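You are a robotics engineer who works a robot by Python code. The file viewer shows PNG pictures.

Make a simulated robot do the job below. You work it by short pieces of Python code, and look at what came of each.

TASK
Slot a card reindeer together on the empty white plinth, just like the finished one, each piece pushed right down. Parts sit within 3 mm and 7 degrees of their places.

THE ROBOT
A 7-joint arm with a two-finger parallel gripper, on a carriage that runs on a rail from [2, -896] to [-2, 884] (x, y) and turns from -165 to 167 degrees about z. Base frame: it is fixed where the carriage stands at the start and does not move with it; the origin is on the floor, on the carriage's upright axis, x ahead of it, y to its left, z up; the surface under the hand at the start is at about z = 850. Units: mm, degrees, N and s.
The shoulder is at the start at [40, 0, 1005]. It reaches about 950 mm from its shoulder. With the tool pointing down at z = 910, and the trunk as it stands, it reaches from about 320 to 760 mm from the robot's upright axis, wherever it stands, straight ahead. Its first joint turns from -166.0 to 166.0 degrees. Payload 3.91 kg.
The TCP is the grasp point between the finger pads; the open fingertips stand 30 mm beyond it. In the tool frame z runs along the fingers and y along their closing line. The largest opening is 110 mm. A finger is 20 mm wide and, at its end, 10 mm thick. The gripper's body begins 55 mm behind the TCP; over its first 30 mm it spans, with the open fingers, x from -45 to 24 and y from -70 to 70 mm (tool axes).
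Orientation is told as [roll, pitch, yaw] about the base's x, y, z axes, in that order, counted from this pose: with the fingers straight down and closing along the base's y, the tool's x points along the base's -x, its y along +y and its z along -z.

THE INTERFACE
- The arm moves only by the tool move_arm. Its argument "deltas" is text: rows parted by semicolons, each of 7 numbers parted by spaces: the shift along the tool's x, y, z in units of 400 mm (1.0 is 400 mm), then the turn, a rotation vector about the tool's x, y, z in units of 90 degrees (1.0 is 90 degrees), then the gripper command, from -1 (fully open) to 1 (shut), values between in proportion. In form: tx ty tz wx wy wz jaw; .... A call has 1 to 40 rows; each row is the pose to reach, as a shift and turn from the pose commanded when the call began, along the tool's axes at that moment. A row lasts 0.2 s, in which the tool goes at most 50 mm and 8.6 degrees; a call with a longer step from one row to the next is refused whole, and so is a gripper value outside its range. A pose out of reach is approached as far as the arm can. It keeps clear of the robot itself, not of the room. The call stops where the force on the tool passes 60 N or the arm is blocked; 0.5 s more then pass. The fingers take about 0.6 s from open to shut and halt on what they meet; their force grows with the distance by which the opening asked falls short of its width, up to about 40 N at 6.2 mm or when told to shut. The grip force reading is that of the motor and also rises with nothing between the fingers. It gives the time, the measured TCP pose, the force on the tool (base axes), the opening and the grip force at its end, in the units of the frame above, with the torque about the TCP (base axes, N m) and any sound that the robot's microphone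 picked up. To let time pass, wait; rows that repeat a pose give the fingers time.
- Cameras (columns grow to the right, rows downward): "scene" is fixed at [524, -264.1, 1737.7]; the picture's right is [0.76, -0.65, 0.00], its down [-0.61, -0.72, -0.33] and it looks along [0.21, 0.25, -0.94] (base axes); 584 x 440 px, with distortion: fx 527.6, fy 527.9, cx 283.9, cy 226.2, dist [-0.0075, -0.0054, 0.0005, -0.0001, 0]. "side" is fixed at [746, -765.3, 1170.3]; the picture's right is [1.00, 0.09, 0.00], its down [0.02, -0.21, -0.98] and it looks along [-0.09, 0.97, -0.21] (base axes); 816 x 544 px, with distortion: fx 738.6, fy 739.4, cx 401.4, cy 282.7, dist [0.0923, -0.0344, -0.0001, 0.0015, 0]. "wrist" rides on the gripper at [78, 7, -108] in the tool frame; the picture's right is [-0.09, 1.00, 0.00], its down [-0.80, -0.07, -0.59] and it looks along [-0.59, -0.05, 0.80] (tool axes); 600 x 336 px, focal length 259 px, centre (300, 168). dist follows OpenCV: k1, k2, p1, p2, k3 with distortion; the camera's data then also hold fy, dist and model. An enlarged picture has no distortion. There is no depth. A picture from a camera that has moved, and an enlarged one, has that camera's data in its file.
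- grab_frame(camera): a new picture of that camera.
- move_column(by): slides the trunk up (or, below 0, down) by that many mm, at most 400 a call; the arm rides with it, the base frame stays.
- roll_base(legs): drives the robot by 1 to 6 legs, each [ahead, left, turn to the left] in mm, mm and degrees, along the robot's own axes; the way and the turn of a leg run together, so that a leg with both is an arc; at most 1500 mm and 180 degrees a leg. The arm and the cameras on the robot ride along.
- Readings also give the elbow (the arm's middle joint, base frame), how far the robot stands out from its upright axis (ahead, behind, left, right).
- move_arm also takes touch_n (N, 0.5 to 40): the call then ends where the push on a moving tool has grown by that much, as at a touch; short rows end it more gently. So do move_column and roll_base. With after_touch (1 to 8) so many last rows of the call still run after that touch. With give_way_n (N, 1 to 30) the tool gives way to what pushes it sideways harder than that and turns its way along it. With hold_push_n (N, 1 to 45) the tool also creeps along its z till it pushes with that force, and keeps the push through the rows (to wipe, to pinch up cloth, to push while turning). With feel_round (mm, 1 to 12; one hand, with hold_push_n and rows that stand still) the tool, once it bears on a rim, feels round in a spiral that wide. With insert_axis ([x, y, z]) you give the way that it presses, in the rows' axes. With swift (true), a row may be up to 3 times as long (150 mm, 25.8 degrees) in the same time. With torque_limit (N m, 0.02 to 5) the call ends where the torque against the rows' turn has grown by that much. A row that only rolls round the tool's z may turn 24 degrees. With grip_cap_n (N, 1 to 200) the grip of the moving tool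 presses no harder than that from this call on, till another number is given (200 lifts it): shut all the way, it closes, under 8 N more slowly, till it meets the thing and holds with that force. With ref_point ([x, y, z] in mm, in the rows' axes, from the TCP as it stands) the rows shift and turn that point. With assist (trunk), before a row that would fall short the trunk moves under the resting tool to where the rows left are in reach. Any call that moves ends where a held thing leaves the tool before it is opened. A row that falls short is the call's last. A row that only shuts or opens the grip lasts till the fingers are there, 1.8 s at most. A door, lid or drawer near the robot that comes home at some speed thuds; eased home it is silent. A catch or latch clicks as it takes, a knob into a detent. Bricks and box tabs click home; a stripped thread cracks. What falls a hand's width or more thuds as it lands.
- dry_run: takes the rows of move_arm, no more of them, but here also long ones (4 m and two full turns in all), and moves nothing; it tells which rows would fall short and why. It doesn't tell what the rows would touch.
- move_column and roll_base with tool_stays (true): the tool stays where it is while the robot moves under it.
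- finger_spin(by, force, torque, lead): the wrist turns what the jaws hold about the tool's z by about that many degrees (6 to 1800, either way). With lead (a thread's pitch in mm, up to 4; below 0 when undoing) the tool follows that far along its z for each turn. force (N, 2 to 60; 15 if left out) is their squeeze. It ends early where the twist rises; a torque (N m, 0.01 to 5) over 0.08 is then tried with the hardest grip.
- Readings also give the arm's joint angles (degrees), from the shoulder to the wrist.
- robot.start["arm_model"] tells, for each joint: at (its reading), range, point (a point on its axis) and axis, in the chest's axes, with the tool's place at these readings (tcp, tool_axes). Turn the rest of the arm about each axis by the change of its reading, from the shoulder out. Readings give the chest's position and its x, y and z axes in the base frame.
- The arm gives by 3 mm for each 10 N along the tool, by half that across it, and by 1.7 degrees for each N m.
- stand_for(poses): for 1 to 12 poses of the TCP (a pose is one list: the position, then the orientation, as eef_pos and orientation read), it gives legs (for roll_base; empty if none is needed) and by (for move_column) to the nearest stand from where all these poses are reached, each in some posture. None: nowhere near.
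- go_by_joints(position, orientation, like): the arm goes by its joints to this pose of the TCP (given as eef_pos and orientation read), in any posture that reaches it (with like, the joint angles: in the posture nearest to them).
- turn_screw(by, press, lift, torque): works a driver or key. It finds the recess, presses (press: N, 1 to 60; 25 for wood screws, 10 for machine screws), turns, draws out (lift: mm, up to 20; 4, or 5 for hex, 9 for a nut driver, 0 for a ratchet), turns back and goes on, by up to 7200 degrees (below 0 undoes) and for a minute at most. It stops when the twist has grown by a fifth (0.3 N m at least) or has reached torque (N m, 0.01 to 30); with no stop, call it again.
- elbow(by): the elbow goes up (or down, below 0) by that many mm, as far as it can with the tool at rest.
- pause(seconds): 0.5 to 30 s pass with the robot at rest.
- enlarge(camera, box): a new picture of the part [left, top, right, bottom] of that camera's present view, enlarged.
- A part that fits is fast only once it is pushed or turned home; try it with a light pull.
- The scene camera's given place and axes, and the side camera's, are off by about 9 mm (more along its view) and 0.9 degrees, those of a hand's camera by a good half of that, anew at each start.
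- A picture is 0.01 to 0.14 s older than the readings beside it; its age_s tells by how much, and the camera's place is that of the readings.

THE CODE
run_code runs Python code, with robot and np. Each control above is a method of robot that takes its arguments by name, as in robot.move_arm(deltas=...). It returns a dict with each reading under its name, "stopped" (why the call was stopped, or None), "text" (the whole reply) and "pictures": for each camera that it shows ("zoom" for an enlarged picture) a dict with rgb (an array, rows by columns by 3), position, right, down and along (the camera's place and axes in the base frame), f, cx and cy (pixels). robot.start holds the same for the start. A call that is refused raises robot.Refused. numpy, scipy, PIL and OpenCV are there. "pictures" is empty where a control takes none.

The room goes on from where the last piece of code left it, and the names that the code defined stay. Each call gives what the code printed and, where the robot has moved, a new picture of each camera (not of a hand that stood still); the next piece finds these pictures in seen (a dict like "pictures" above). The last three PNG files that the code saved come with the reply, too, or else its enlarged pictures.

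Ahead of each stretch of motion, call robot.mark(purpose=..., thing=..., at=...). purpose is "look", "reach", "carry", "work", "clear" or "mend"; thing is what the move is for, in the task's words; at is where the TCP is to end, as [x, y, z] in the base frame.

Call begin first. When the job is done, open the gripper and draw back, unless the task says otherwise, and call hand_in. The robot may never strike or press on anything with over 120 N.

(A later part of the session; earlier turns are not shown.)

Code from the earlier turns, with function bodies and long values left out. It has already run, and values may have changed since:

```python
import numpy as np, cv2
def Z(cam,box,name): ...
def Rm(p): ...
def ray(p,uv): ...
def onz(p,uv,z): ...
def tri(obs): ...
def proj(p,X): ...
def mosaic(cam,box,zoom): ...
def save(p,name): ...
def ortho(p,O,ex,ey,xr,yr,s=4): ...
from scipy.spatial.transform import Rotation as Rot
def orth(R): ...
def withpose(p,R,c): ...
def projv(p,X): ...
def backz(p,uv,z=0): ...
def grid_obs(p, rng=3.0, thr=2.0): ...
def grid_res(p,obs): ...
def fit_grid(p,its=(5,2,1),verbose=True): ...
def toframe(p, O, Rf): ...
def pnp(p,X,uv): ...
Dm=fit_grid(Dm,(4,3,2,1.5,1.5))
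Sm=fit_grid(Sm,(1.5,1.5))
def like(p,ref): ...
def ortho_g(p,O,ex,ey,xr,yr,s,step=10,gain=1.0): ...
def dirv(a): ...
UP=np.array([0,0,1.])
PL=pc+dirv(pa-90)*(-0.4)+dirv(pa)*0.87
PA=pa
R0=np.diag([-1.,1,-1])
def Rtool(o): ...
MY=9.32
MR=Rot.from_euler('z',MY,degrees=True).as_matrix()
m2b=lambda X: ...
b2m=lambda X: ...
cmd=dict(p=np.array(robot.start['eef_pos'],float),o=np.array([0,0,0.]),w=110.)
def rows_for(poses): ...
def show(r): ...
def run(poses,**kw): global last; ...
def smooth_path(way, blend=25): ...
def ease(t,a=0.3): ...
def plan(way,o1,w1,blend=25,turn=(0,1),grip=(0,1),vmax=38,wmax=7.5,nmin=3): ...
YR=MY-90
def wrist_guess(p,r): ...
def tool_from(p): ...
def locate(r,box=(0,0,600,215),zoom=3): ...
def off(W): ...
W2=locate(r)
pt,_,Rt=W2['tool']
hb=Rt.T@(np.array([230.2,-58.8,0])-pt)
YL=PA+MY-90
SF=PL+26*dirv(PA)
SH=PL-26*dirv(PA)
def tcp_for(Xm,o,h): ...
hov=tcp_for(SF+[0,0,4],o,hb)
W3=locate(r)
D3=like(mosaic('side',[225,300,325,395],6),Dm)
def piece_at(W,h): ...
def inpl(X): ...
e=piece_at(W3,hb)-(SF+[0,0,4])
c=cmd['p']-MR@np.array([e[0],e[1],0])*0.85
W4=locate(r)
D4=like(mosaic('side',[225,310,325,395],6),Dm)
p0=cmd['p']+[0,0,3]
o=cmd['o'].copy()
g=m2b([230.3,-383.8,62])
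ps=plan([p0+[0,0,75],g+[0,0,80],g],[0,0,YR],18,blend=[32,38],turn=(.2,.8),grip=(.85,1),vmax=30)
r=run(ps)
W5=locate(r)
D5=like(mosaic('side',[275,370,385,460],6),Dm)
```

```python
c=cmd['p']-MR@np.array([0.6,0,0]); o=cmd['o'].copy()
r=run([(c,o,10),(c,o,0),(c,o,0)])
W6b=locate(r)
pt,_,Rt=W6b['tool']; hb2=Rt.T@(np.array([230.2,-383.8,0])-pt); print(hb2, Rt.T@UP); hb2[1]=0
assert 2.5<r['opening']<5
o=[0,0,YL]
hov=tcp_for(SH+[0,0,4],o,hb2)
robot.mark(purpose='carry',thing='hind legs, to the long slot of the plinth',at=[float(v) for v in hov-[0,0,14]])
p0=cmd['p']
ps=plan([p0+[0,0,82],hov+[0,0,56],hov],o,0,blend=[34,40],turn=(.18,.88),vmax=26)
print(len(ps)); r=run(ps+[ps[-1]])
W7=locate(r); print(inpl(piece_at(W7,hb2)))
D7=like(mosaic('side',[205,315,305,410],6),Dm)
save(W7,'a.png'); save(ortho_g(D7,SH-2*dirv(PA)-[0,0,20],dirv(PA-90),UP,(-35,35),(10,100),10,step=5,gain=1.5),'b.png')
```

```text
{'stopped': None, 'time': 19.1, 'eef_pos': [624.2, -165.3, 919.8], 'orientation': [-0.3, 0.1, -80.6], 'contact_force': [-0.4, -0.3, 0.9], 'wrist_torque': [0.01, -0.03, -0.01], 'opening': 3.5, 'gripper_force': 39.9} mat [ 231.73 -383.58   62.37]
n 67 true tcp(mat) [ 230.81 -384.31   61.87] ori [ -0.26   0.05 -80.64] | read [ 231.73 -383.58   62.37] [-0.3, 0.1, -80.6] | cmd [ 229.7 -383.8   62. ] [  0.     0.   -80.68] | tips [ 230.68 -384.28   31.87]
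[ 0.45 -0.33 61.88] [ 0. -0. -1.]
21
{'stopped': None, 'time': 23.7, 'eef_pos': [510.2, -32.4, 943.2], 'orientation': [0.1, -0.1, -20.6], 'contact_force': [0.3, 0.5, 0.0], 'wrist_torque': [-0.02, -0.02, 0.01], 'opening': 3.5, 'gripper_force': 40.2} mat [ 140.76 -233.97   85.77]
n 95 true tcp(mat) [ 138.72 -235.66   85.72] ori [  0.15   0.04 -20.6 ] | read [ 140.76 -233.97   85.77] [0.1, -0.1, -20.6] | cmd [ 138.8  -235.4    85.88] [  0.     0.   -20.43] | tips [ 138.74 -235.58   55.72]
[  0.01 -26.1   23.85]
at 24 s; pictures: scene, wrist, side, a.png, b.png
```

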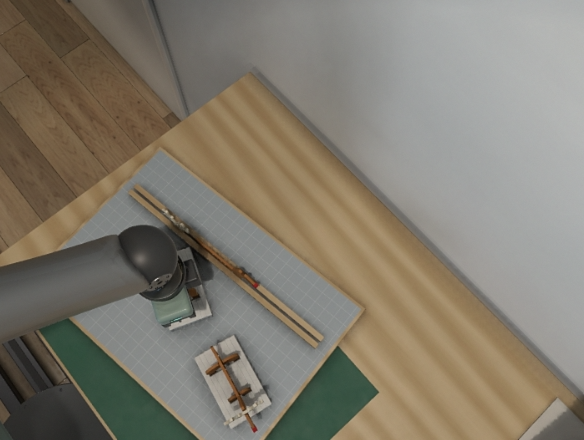

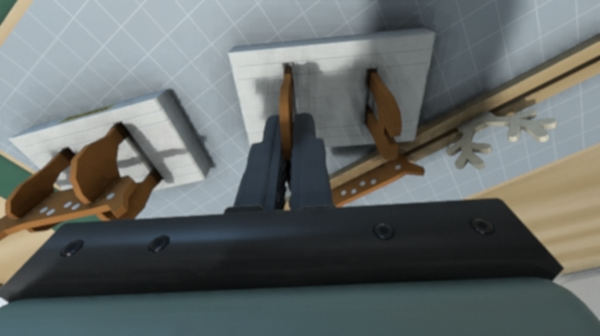

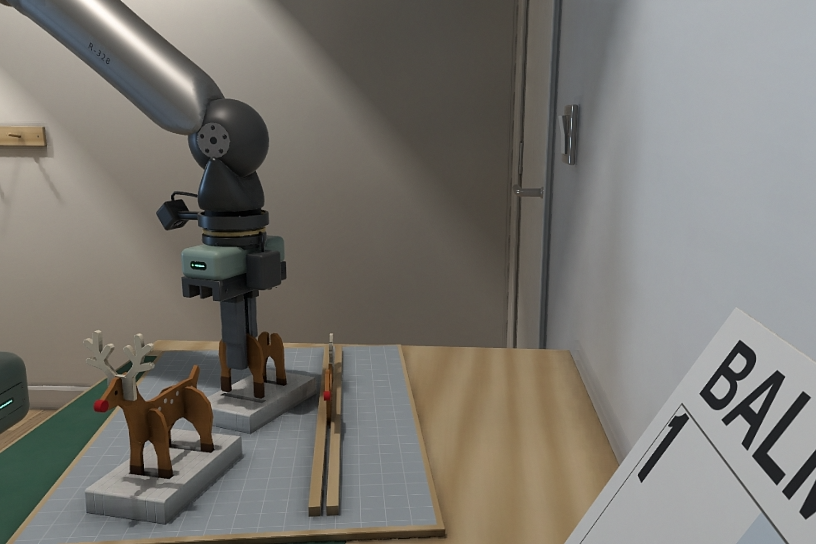

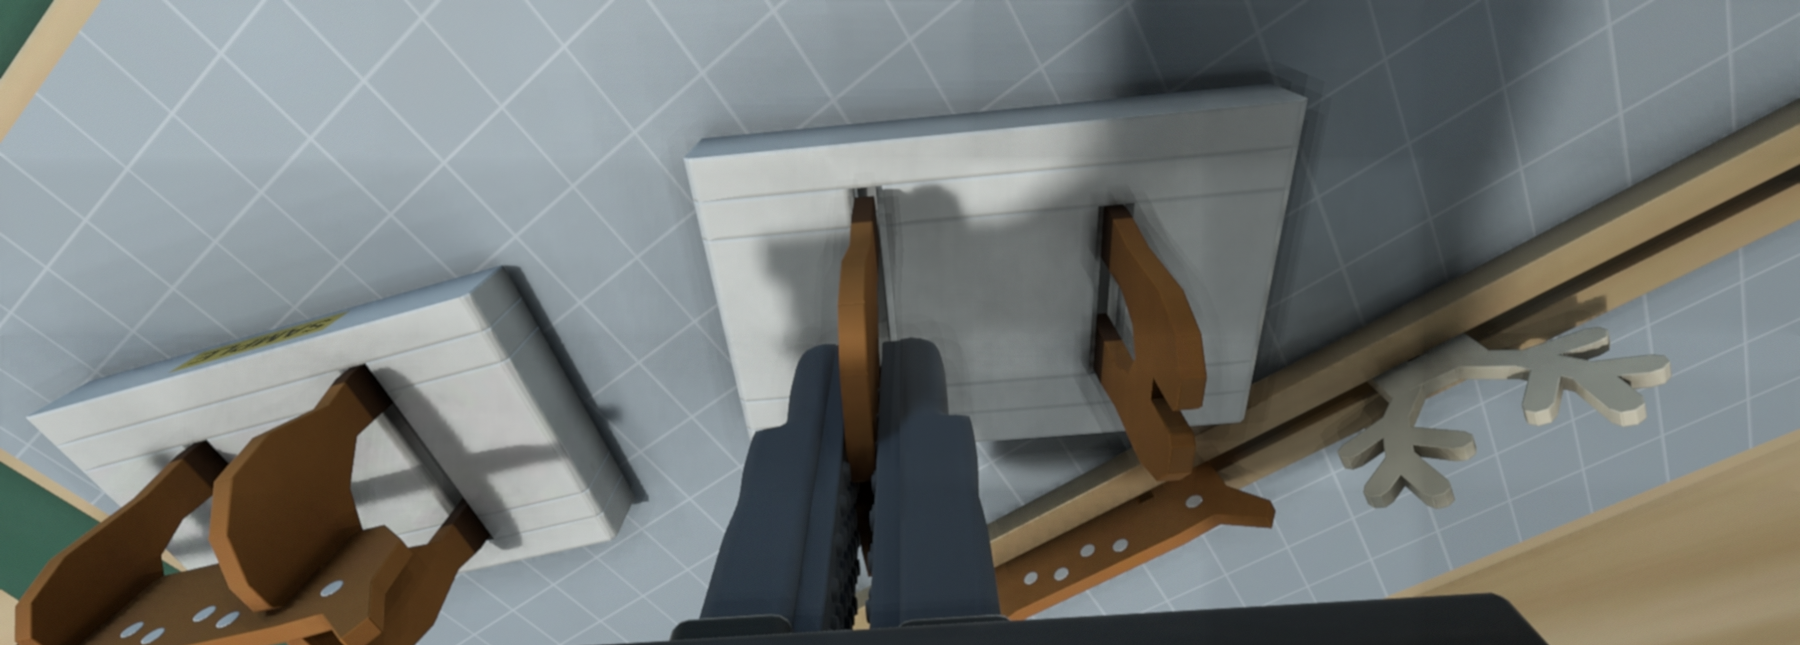

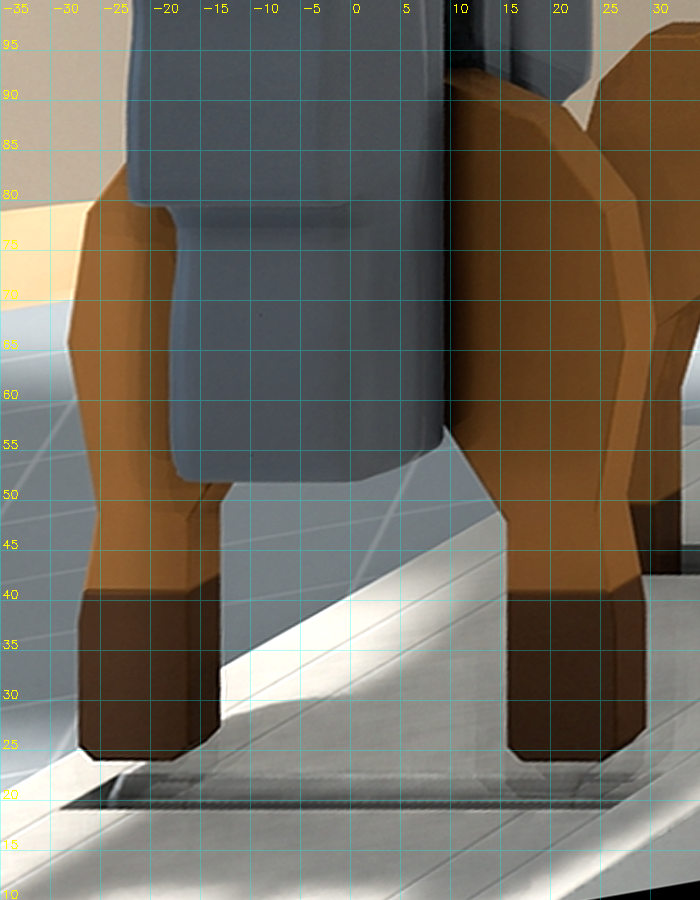

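```python
c=cmd['p']+MR@(dirv(PA-90)*0.1+dirv(PA)*0.1); o=cmd['o'].copy()
robot.mark(purpose='work',thing='hind legs, pushed down into the long slot',at=[float(v) for v in c-[0,0,14]])
ps=[(c-[0,0,d],o,0) for d in (2,5,8,11,13.5,15.5,17.1,17.1)]
r=run(ps,touch_n=15)
W8=locate(r); print(inpl(piece_at(W8,hb2)))
D8=like(mosaic('side',[205,315,305,410],6),Dm)
save(ortho_g(D8,SH-2*dirv(PA)-[0,0,20],dirv(PA-90),UP,(-35,35),(10,100),10,step=5,gain=1.5),'b.png')
```

```text
{'stopped': None, 'time': 25.4, 'eef_pos': [509.2, -32.6, 930.3], 'orientation': [0.1, -0.1, -20.6], 'contact_force': [-0.7, 0.3, 8.1], 'wrist_torque': [0.0, 0.08, -0.03], 'opening': 3.5, 'gripper_force': 40.1} mat [ 139.74 -234.     72.87]
n 72 true tcp(mat) [ 138.73 -235.62   71.8 ] ori [  0.14   0.04 -20.59] | read [ 139.74 -234.     72.87] [0.1, -0.1, -20.6] | cmd [ 138.94 -235.37   68.78] [  0.     0.   -20.43] | tips [ 138.75 -235.55   41.8 ]
[  0.   -26.07   9.93]
at 25 s; pictures: scene, wrist, side, b.png
```

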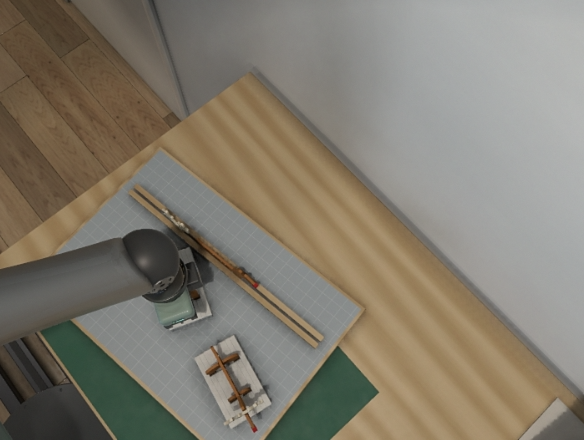

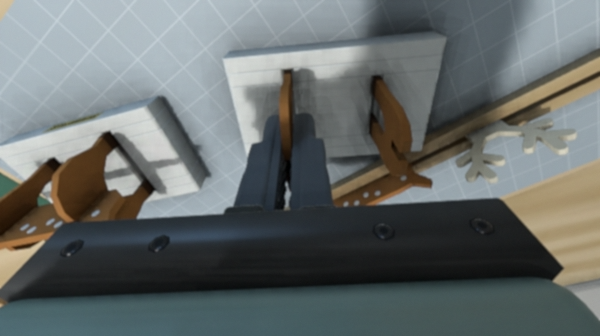

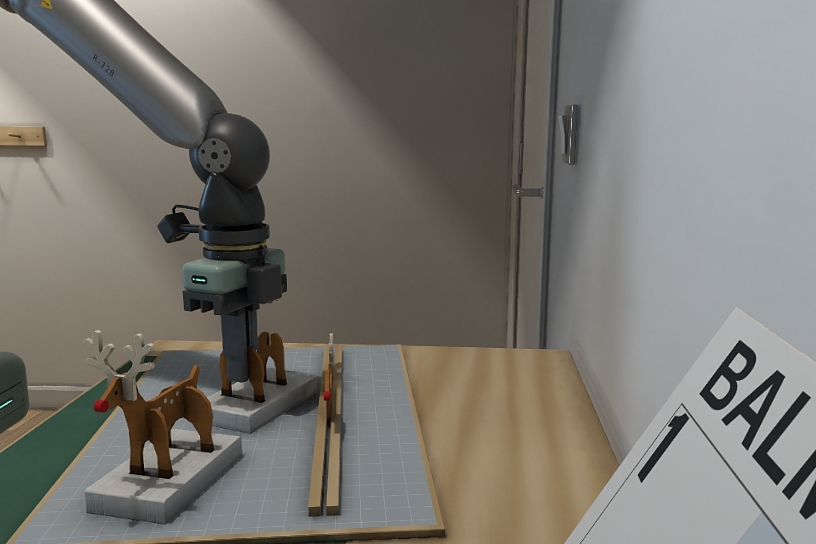

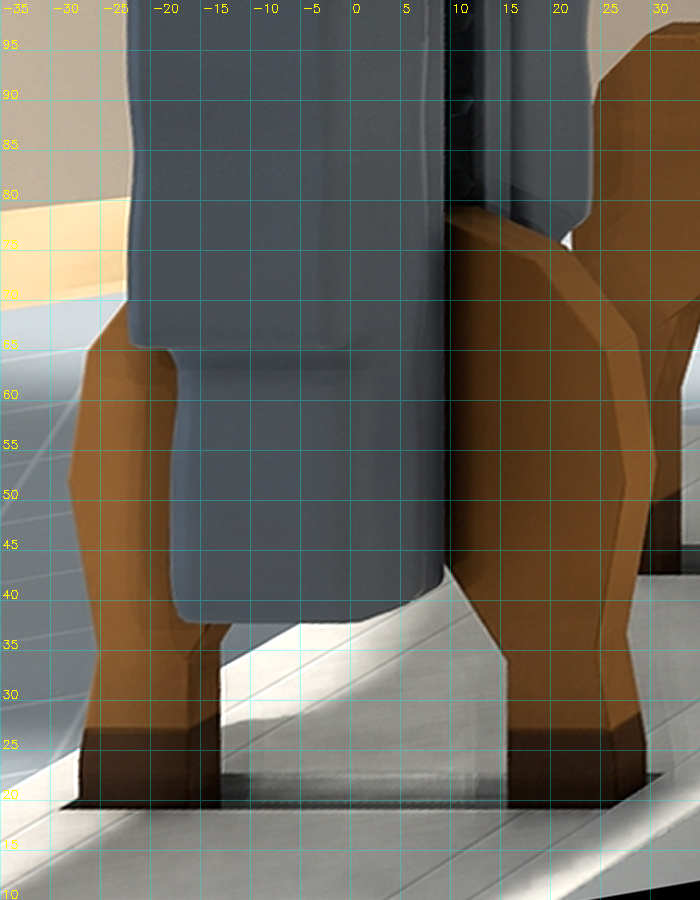

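```python
p0=cmd['p']+[0,0,3]; o=cmd['o'].copy()
robot.mark(purpose='clear',thing='hind legs',at=[float(v) for v in p0+[0,0,50]])
r=run([(p0,o,8),(p0,o,22)])
g=m2b([230.0,-233.8,42.5])
robot.mark(purpose='reach',thing='body of the card reindeer',at=[float(v) for v in g])
ps=plan([p0+[0,0,72],g+[0,0,98],g],[0,0,YR],16,blend=[30,45],turn=(.22,.8),grip=(.85,1),vmax=28)
print(len(ps)); r=run(ps)
W9=locate(r)
D9=like(mosaic('side',[225,320,365,440],6),Dm)
save(W9,'a.png'); save(ortho_g(D9,[0,-243.8,0],[1,0,0],UP,(195,265),(0,100),9,step=5,gain=1.5),'b.png')
save(np.hstack([ortho_g(D9,X-2*dirv(PA)-[0,0,20],dirv(PA-90),UP,(-35,35),(10,100),10,step=5,gain=1.5) for X in (SH,SF)]),'c.png')
```

```text
{'stopped': None, 'time': 26.0, 'eef_pos': [509.7, -32.1, 929.7], 'orientation': [0.1, 0.1, -20.5], 'contact_force': [0.8, -0.7, -0.4], 'wrist_torque': [0.01, 0.01, 0.0], 'opening': 21.6, 'gripper_force': 0.0} mat [ 140.31 -233.59   72.27]
25
{'stopped': None, 'time': 32.0, 'eef_pos': [597.6, -18.0, 900.1], 'orientation': [0.1, 0.1, -80.8], 'contact_force': [0.8, 0.4, 0.7], 'wrist_torque': [0.01, 0.01, 0.02], 'opening': 15.6, 'gripper_force': 0.0} mat [ 229.33 -233.91   42.67]
n 27 true tcp(mat) [ 229.86 -234.88   43.55] ori [  0.04   0.25 -80.65] | read [ 229.33 -233.91   42.67] [0.1, 0.1, -80.8] | cmd [ 230.  -233.8   42.5] [  0.     0.   -80.68] | tips [ 229.88 -234.74   13.55]
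at 32 s; pictures: scene, wrist, side, a.png, b.png, c.png
```

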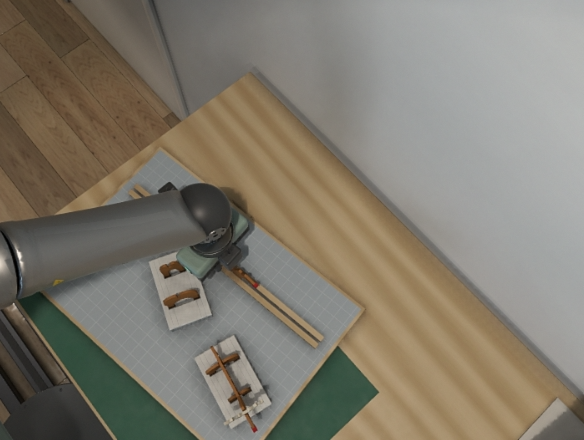

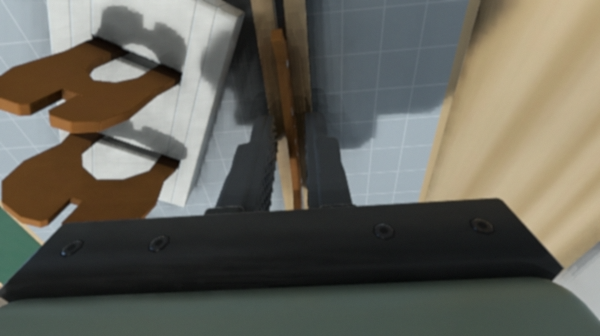

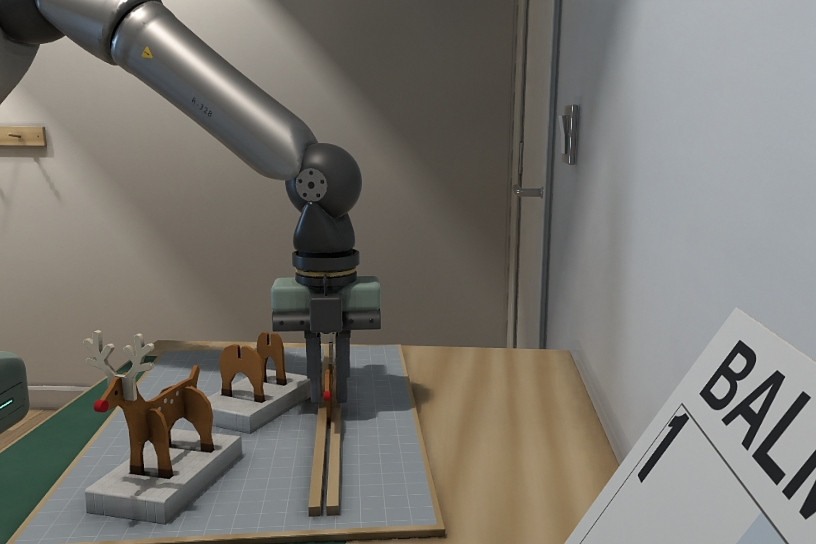

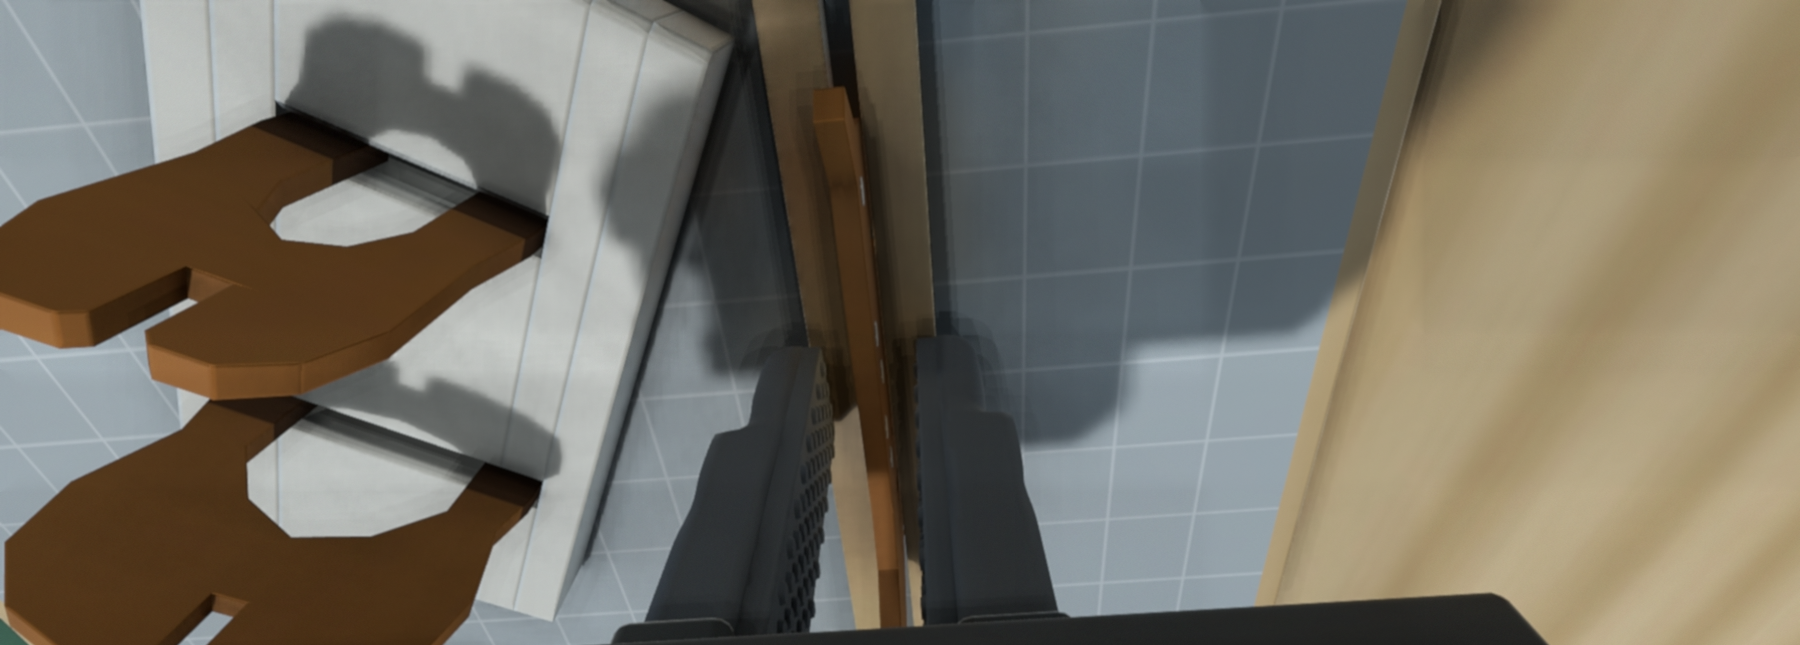

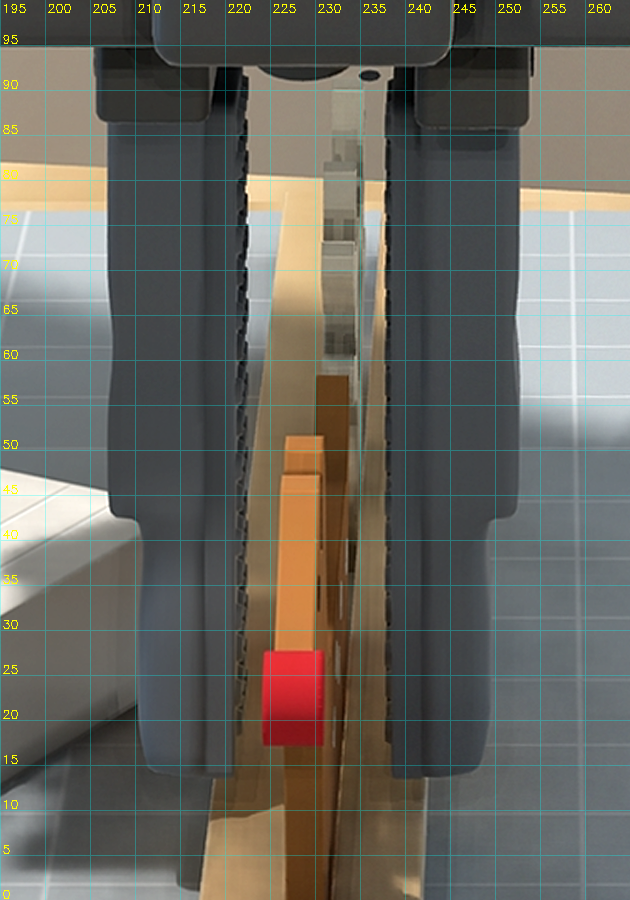

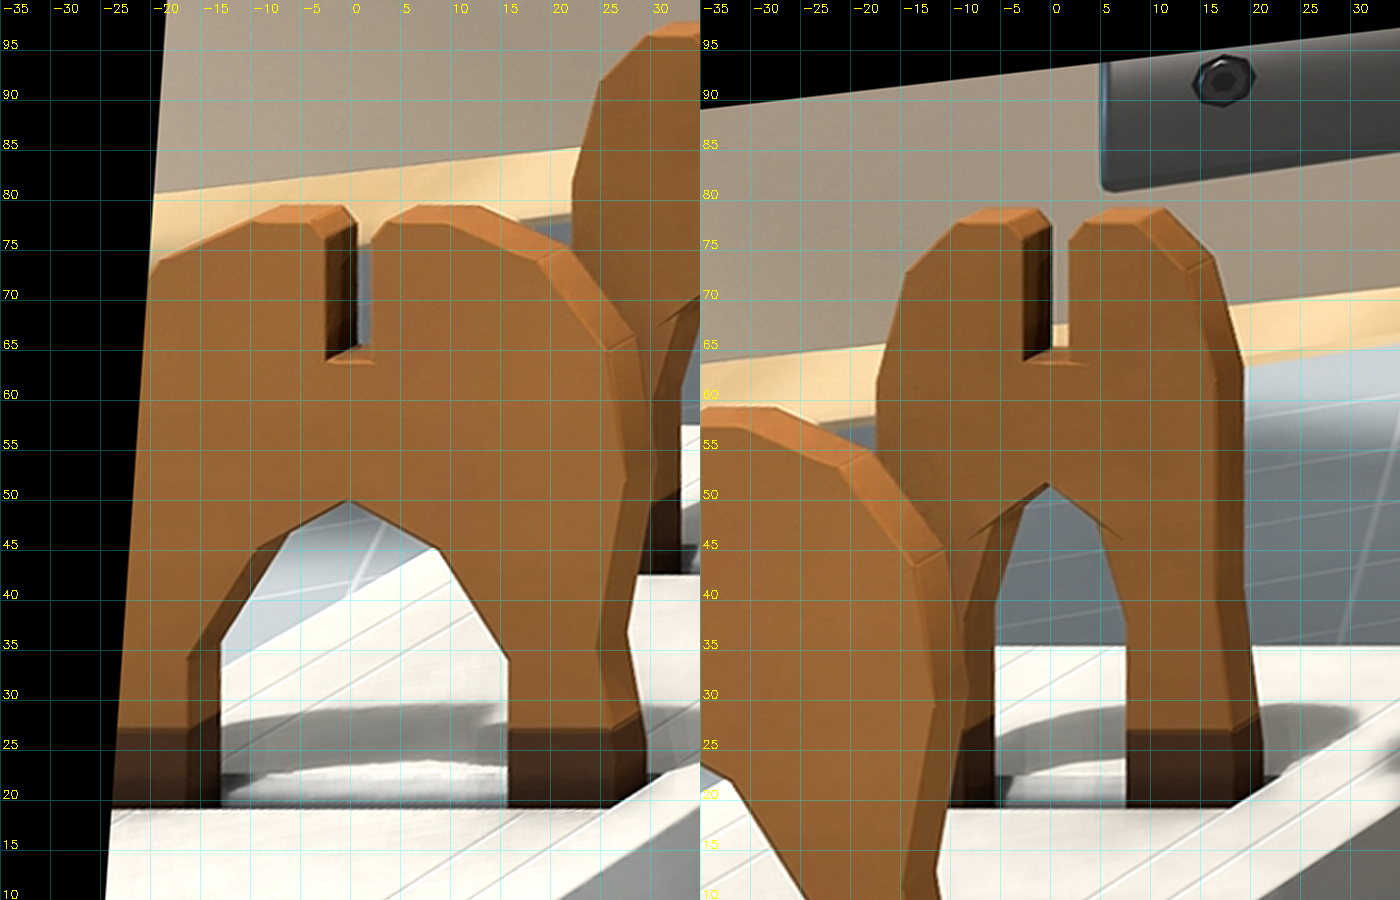

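```python
S9=like(mosaic('scene',[145,245,220,325],6),Sm)
PL0=PL*[1,1,0]
save(np.hstack([ortho_g(p,PL0+[0,0,78],dirv(PA-90),dirv(PA),(-30,30),(-40,40),10,step=5,gain=1.4) for p in (S9,W9,D9)]),'a.png')
```

```text
at 32 s; pictures: a.png
```

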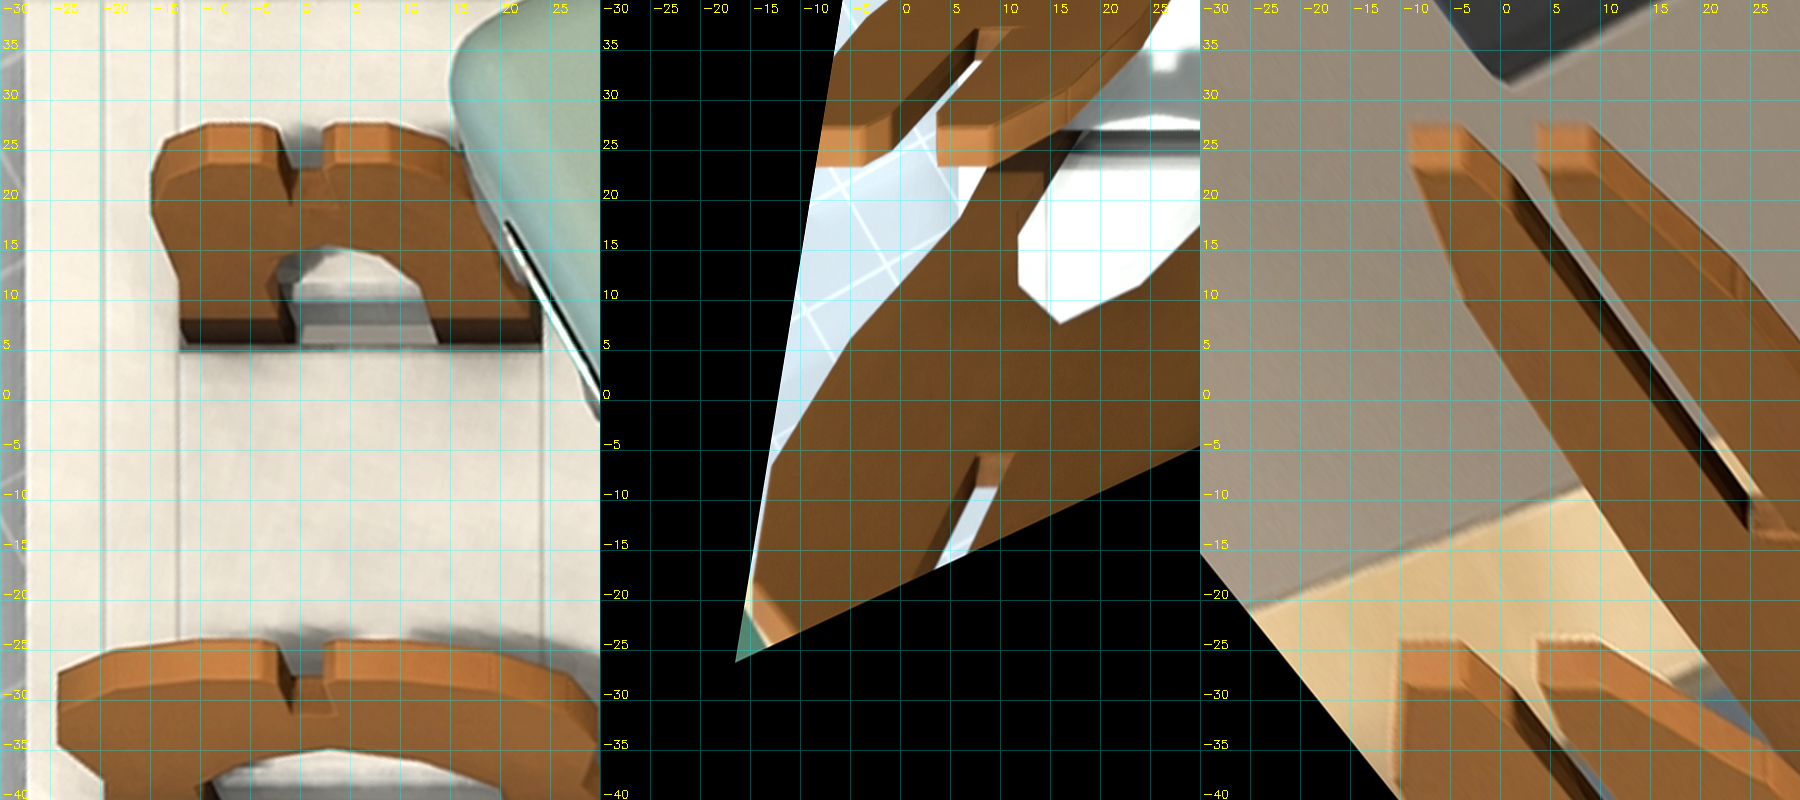

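```python
c=cmd['p']+MR@np.array([0.1,0,0]); o=cmd['o'].copy()
r=run([(c,o,8),(c,o,0),(c,o,0)])
W10=locate(r)
pt,_,Rt=W10['tool']; hb3=Rt.T@(np.array([230.2,-233.75,0])-pt); up3=Rt.T@UP; print(hb3, up3); hb3[1]=0
assert 2.5<r['opening']<5
YB=YR+(PA+90); print(YB)
o=np.array([0,0,YB])
# keep the body level as it stood in the rack
tilt=Rot.from_rotvec([0,np.arctan2(up3[0],-up3[2]),0]).as_matrix()
Rg=Rtool(o)@tilt; print(Rg@up3); o=Rot.from_matrix(Rg@R0).as_euler('xyz',degrees=True); print(o)
BC=PL0+dirv(PA-90)*(-0.1)+dirv(PA)*(-0.15)
hov=tcp_for(BC+[0,0,82],o,hb3)
p0=cmd['p']
ps=plan([p0+[0,0,104],hov+[0,0,22],hov],o,0,blend=[30,18],turn=(.25,.95),vmax=26,wmax=8.3)
print(len(ps)); print(robot.dry_run(deltas=rows_for(ps))['text'])
for p_,o_,w_ in ps: print(b2m(p_)-[0,0,hb3[2]],o_)
```

```text
{'stopped': None, 'time': 33.2, 'eef_pos': [597.6, -18.0, 900.1], 'orientation': [0.1, 0.1, -80.8], 'contact_force': [0.6, 0.3, 0.1], 'wrist_torque': [0.02, 0.0, -0.02], 'opening': 3.0, 'gripper_force': 40.0} mat [ 229.33 -233.91   42.67]
n 36 true tcp(mat) [ 229.82 -234.85   43.28] ori [  0.04   0.28 -80.66] | read [ 229.33 -233.91   42.67] [0.1, 0.1, -80.8] | cmd [ 230.1 -233.8   42.5] [  0.     0.   -80.68] | tips [ 229.84 -234.7    13.28]
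[ 0.89  0.35 43.28] [ 0.  0. -1.]
69.5662114412147
[-0.  0.  1.]
[ 0.    0.28 69.57]
40
every row is in reach
[ 230.1 -233.8   -0.5] [  0.     0.   -80.68]
[ 230.1  -233.8     0.35] [  0.     0.   -80.68]
[ 230.1  -233.8     1.75] [  0.     0.   -80.68]
[ 230.1  -233.8     3.73] [  0.     0.   -80.68]
[ 230.1  -233.8     6.26] [  0.     0.   -80.68]
[ 230.1  -233.8     9.36] [  0.     0.   -80.68]
[ 230.1  -233.8    13.03] [  0.     0.   -80.68]
[ 230.1  -233.8    17.26] [  0.     0.   -80.68]
[ 230.1  -233.8    22.05] [  0.     0.   -80.68]
[ 230.1 -233.8   27.4] [  0.     0.   -80.68]
[ 230.1  -233.8    33.32] [  0.     0.   -80.68]
[ 230.1  -233.8    39.81] [  0.     0.   -80.68]
[ 230.1  -233.8    46.57] [  0.     0.   -80.68]
[ 230.1  -233.8    53.34] [  0.     0.   -79.64]
[ 230.1 -233.8   60.1] [  0.     0.01 -76.5 ]
[ 230.1  -233.8    66.86] [  0.     0.02 -71.28]
[ 230.09 -233.8    73.63] [  0.     0.03 -63.97]
[ 229.63 -233.67   80.37] [  0.     0.05 -55.17]
[ 228.1  -233.24   86.93] [  0.     0.06 -46.32]
[ 225.16 -232.41   92.95] [  0.     0.08 -37.46]
[ 220.66 -231.14   97.8 ] [  0.    0.1 -28.6]
[ 214.99 -229.55  101.07] [  0.     0.11 -19.75]
[ 208.71 -227.78  102.84] [  0.     0.13 -10.89]
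[ 202.24 -225.96  103.48] [ 0.    0.15 -2.03]
[ 195.73 -224.12  103.56] [0.   0.16 6.83]
[ 189.22 -222.29  103.62] [ 0.    0.18 15.68]
[ 182.7  -220.46  103.69] [ 0.    0.2  24.54]
[ 176.19 -218.63  103.75] [ 0.    0.21 33.4 ]
[ 169.95 -216.87  103.81] [ 0.    0.23 42.25]
[ 164.27 -215.27  103.47] [ 0.    0.25 51.11]
[ 159.37 -213.89  101.9 ] [ 0.    0.26 58.85]
[ 155.68 -212.85   99.07] [ 0.    0.27 64.49]
[ 153.44 -212.22   95.56] [ 0.    0.28 68.05]
[ 152.31 -211.9    92.1 ] [ 0.    0.28 69.52]
[ 151.84 -211.77   89.04] [ 0.    0.28 69.57]
[ 151.71 -211.73   86.5 ] [ 0.    0.28 69.57]
[ 151.7  -211.73   84.53] [ 0.    0.28 69.57]
[ 151.7  -211.73   83.12] [ 0.    0.28 69.57]
[ 151.7  -211.73   82.28] [ 0.    0.28 69.57]
[ 151.7  -211.73   82.  ] [ 0.    0.28 69.57]
at 33 s; pictures: scene, wrist, side, 256_zoom.png, 257_zoom.png, 258_zoom.png
```

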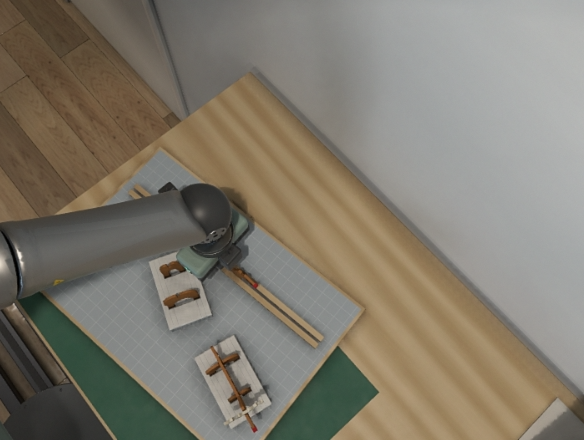

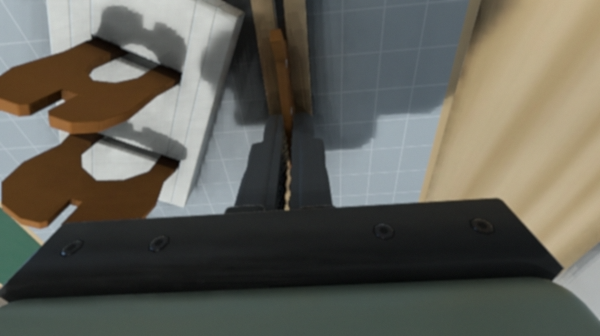

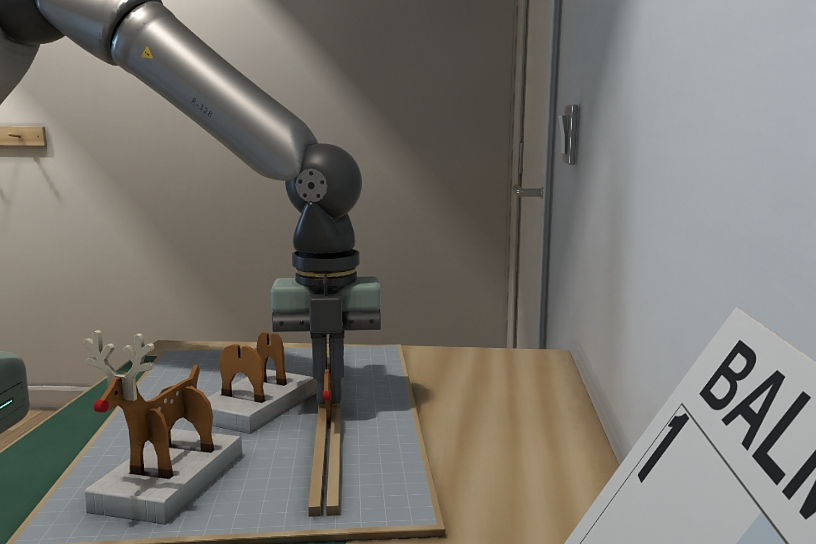

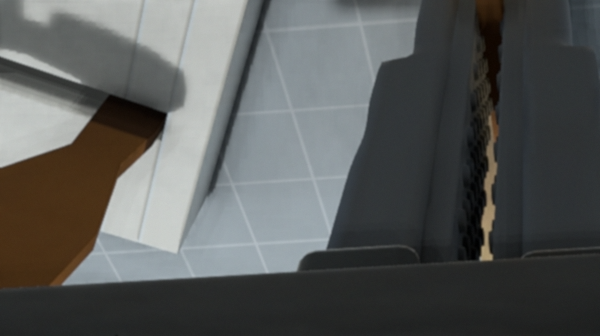

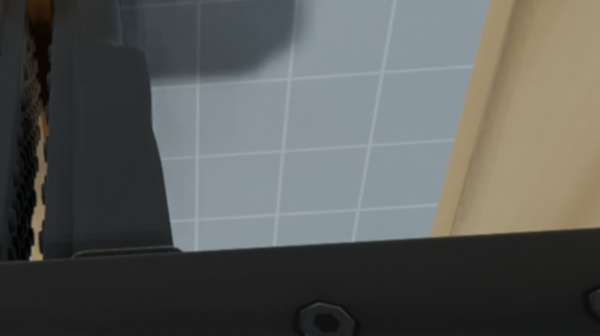

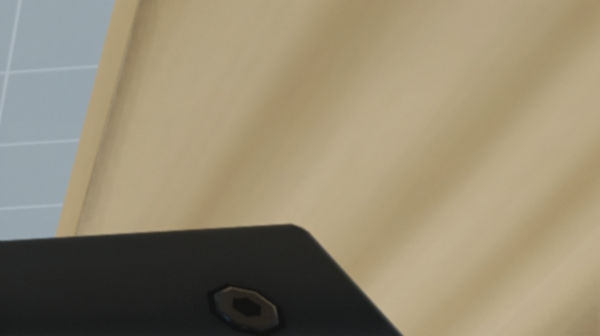

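```python
def plan(way,o1,w1,blend=25,turn=(0,1),grip=(0,1),vmax=30,wmax=7.8,a=0.15):
    pts,L=smooth_path([cmd['p']]+list(way),blend); o0=cmd['o']; o1=np.array(o1,float)
    s=np.linspace(0,1,1000); Pp=np.stack([np.interp(s*L[-1],L,pts[:,k]) for k in range(3)],1)
    u=ease((s-turn[0])/(turn[1]-turn[0]),0.2); Oo=o0+u[:,None]*(o1-o0)
    Ww=cmd['w']+np.clip((s-grip[0])/(grip[1]-grip[0]),0,1)*(w1-cmd['w'])
    T=np.r_[0,np.cumsum(np.hypot(np.linalg.norm(np.diff(Pp,axis=0),axis=1)/vmax,np.linalg.norm(np.diff(Oo,axis=0),axis=1)/wmax))]
    n=int(np.ceil(T[-1]/(1-a))); tt=ease(np.arange(1,n+1)/n,a)*T[-1]
    f=lambda A:np.stack([np.interp(tt,T,A[:,k]) for k in range(A.shape[1])],1)
    return list(zip(f(Pp),f(Oo),f(Ww[:,None])[:,0]))
ps=plan([p0+[0,0,104],hov+[0,0,22],hov],o,0,blend=[30,18],turn=(.25,.94),vmax=22,wmax=8.4,a=.12)
print(len(ps),np.abs(np.diff([x[1][2] for x in ps])).max()); print(robot.dry_run(deltas=rows_for(ps))['text'])
robot.mark(purpose='carry',thing='body, onto the two leg pieces',at=[float(v) for v in hov-[0,0,30]])
r=run(ps+[ps[-1]]); print(r['text'])
W11=locate(r); print(inpl(piece_at(W11,hb3)))
D11=like(mosaic('side',[205,275,320,400],6),Dm)
save(W11,'a.png'); save(ortho_g(D11,PL0+2*dirv(PA-90),dirv(PA),UP,(-65,95),(40,160),10,step=5,gain=1.5),'b.png'); save(D11,'c.png')
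```

```text
25 8.051396321419777
every row is in reach
{'stopped': None, 'time': 38.5, 'eef_pos': [516.8, -7.0, 981.6], 'orientation': [0.0, 0.1, 69.4], 'contact_force': [0.8, -0.1, -0.4], 'wrist_torque': [0.0, 0.01, 0.03], 'opening': 3.0, 'gripper_force': 40.1} mat [ 151.38 -209.97  124.17]
time: 38.5
eef_pos: [516.8, -7.0, 981.6]
orientation: [0.0, 0.1, 69.4]
contact_force: [0.8, -0.1, -0.4]
wrist_torque: [0.0, 0.01, 0.03]
opening: 3.0
gripper_force: 40.1
joint angles: [13.9, 19.0, 15.9, 104.9, -6.3, 57.0, -64.9]
elbow: [196.1, -26.1, 1352.6]
joints allow a turn about the tool's z of: [290.0, -150.0]
trunk travel left (down, up): [-450.0, 140.0]
robot x, y, heading: [-1.3, -0.9, -0.0]
stands out: [578.0, 209.0, 1095.0, 1106.0]
chest position: [-0.2, -0.3, 1004.9]
chest axes: [[1.0, 0.0, -0.0001], [0.0, 1.0, 0.0], [0.0001, 0.0, 1.0]]
n 173 true tcp(mat) [ 151.37 -211.17  125.23] ori [ 0.02  0.2  69.46] | read [ 151.38 -209.97  124.17] [0.0, 0.1, 69.4] | cmd [ 151.7  -211.73  125.28] [ 0.    0.28 69.57] | tips [ 151.31 -211.26   95.23]
[-0.68  0.23 81.95]
at 39 s; pictures: scene, wrist, side, a.png, b.png, c.png
```

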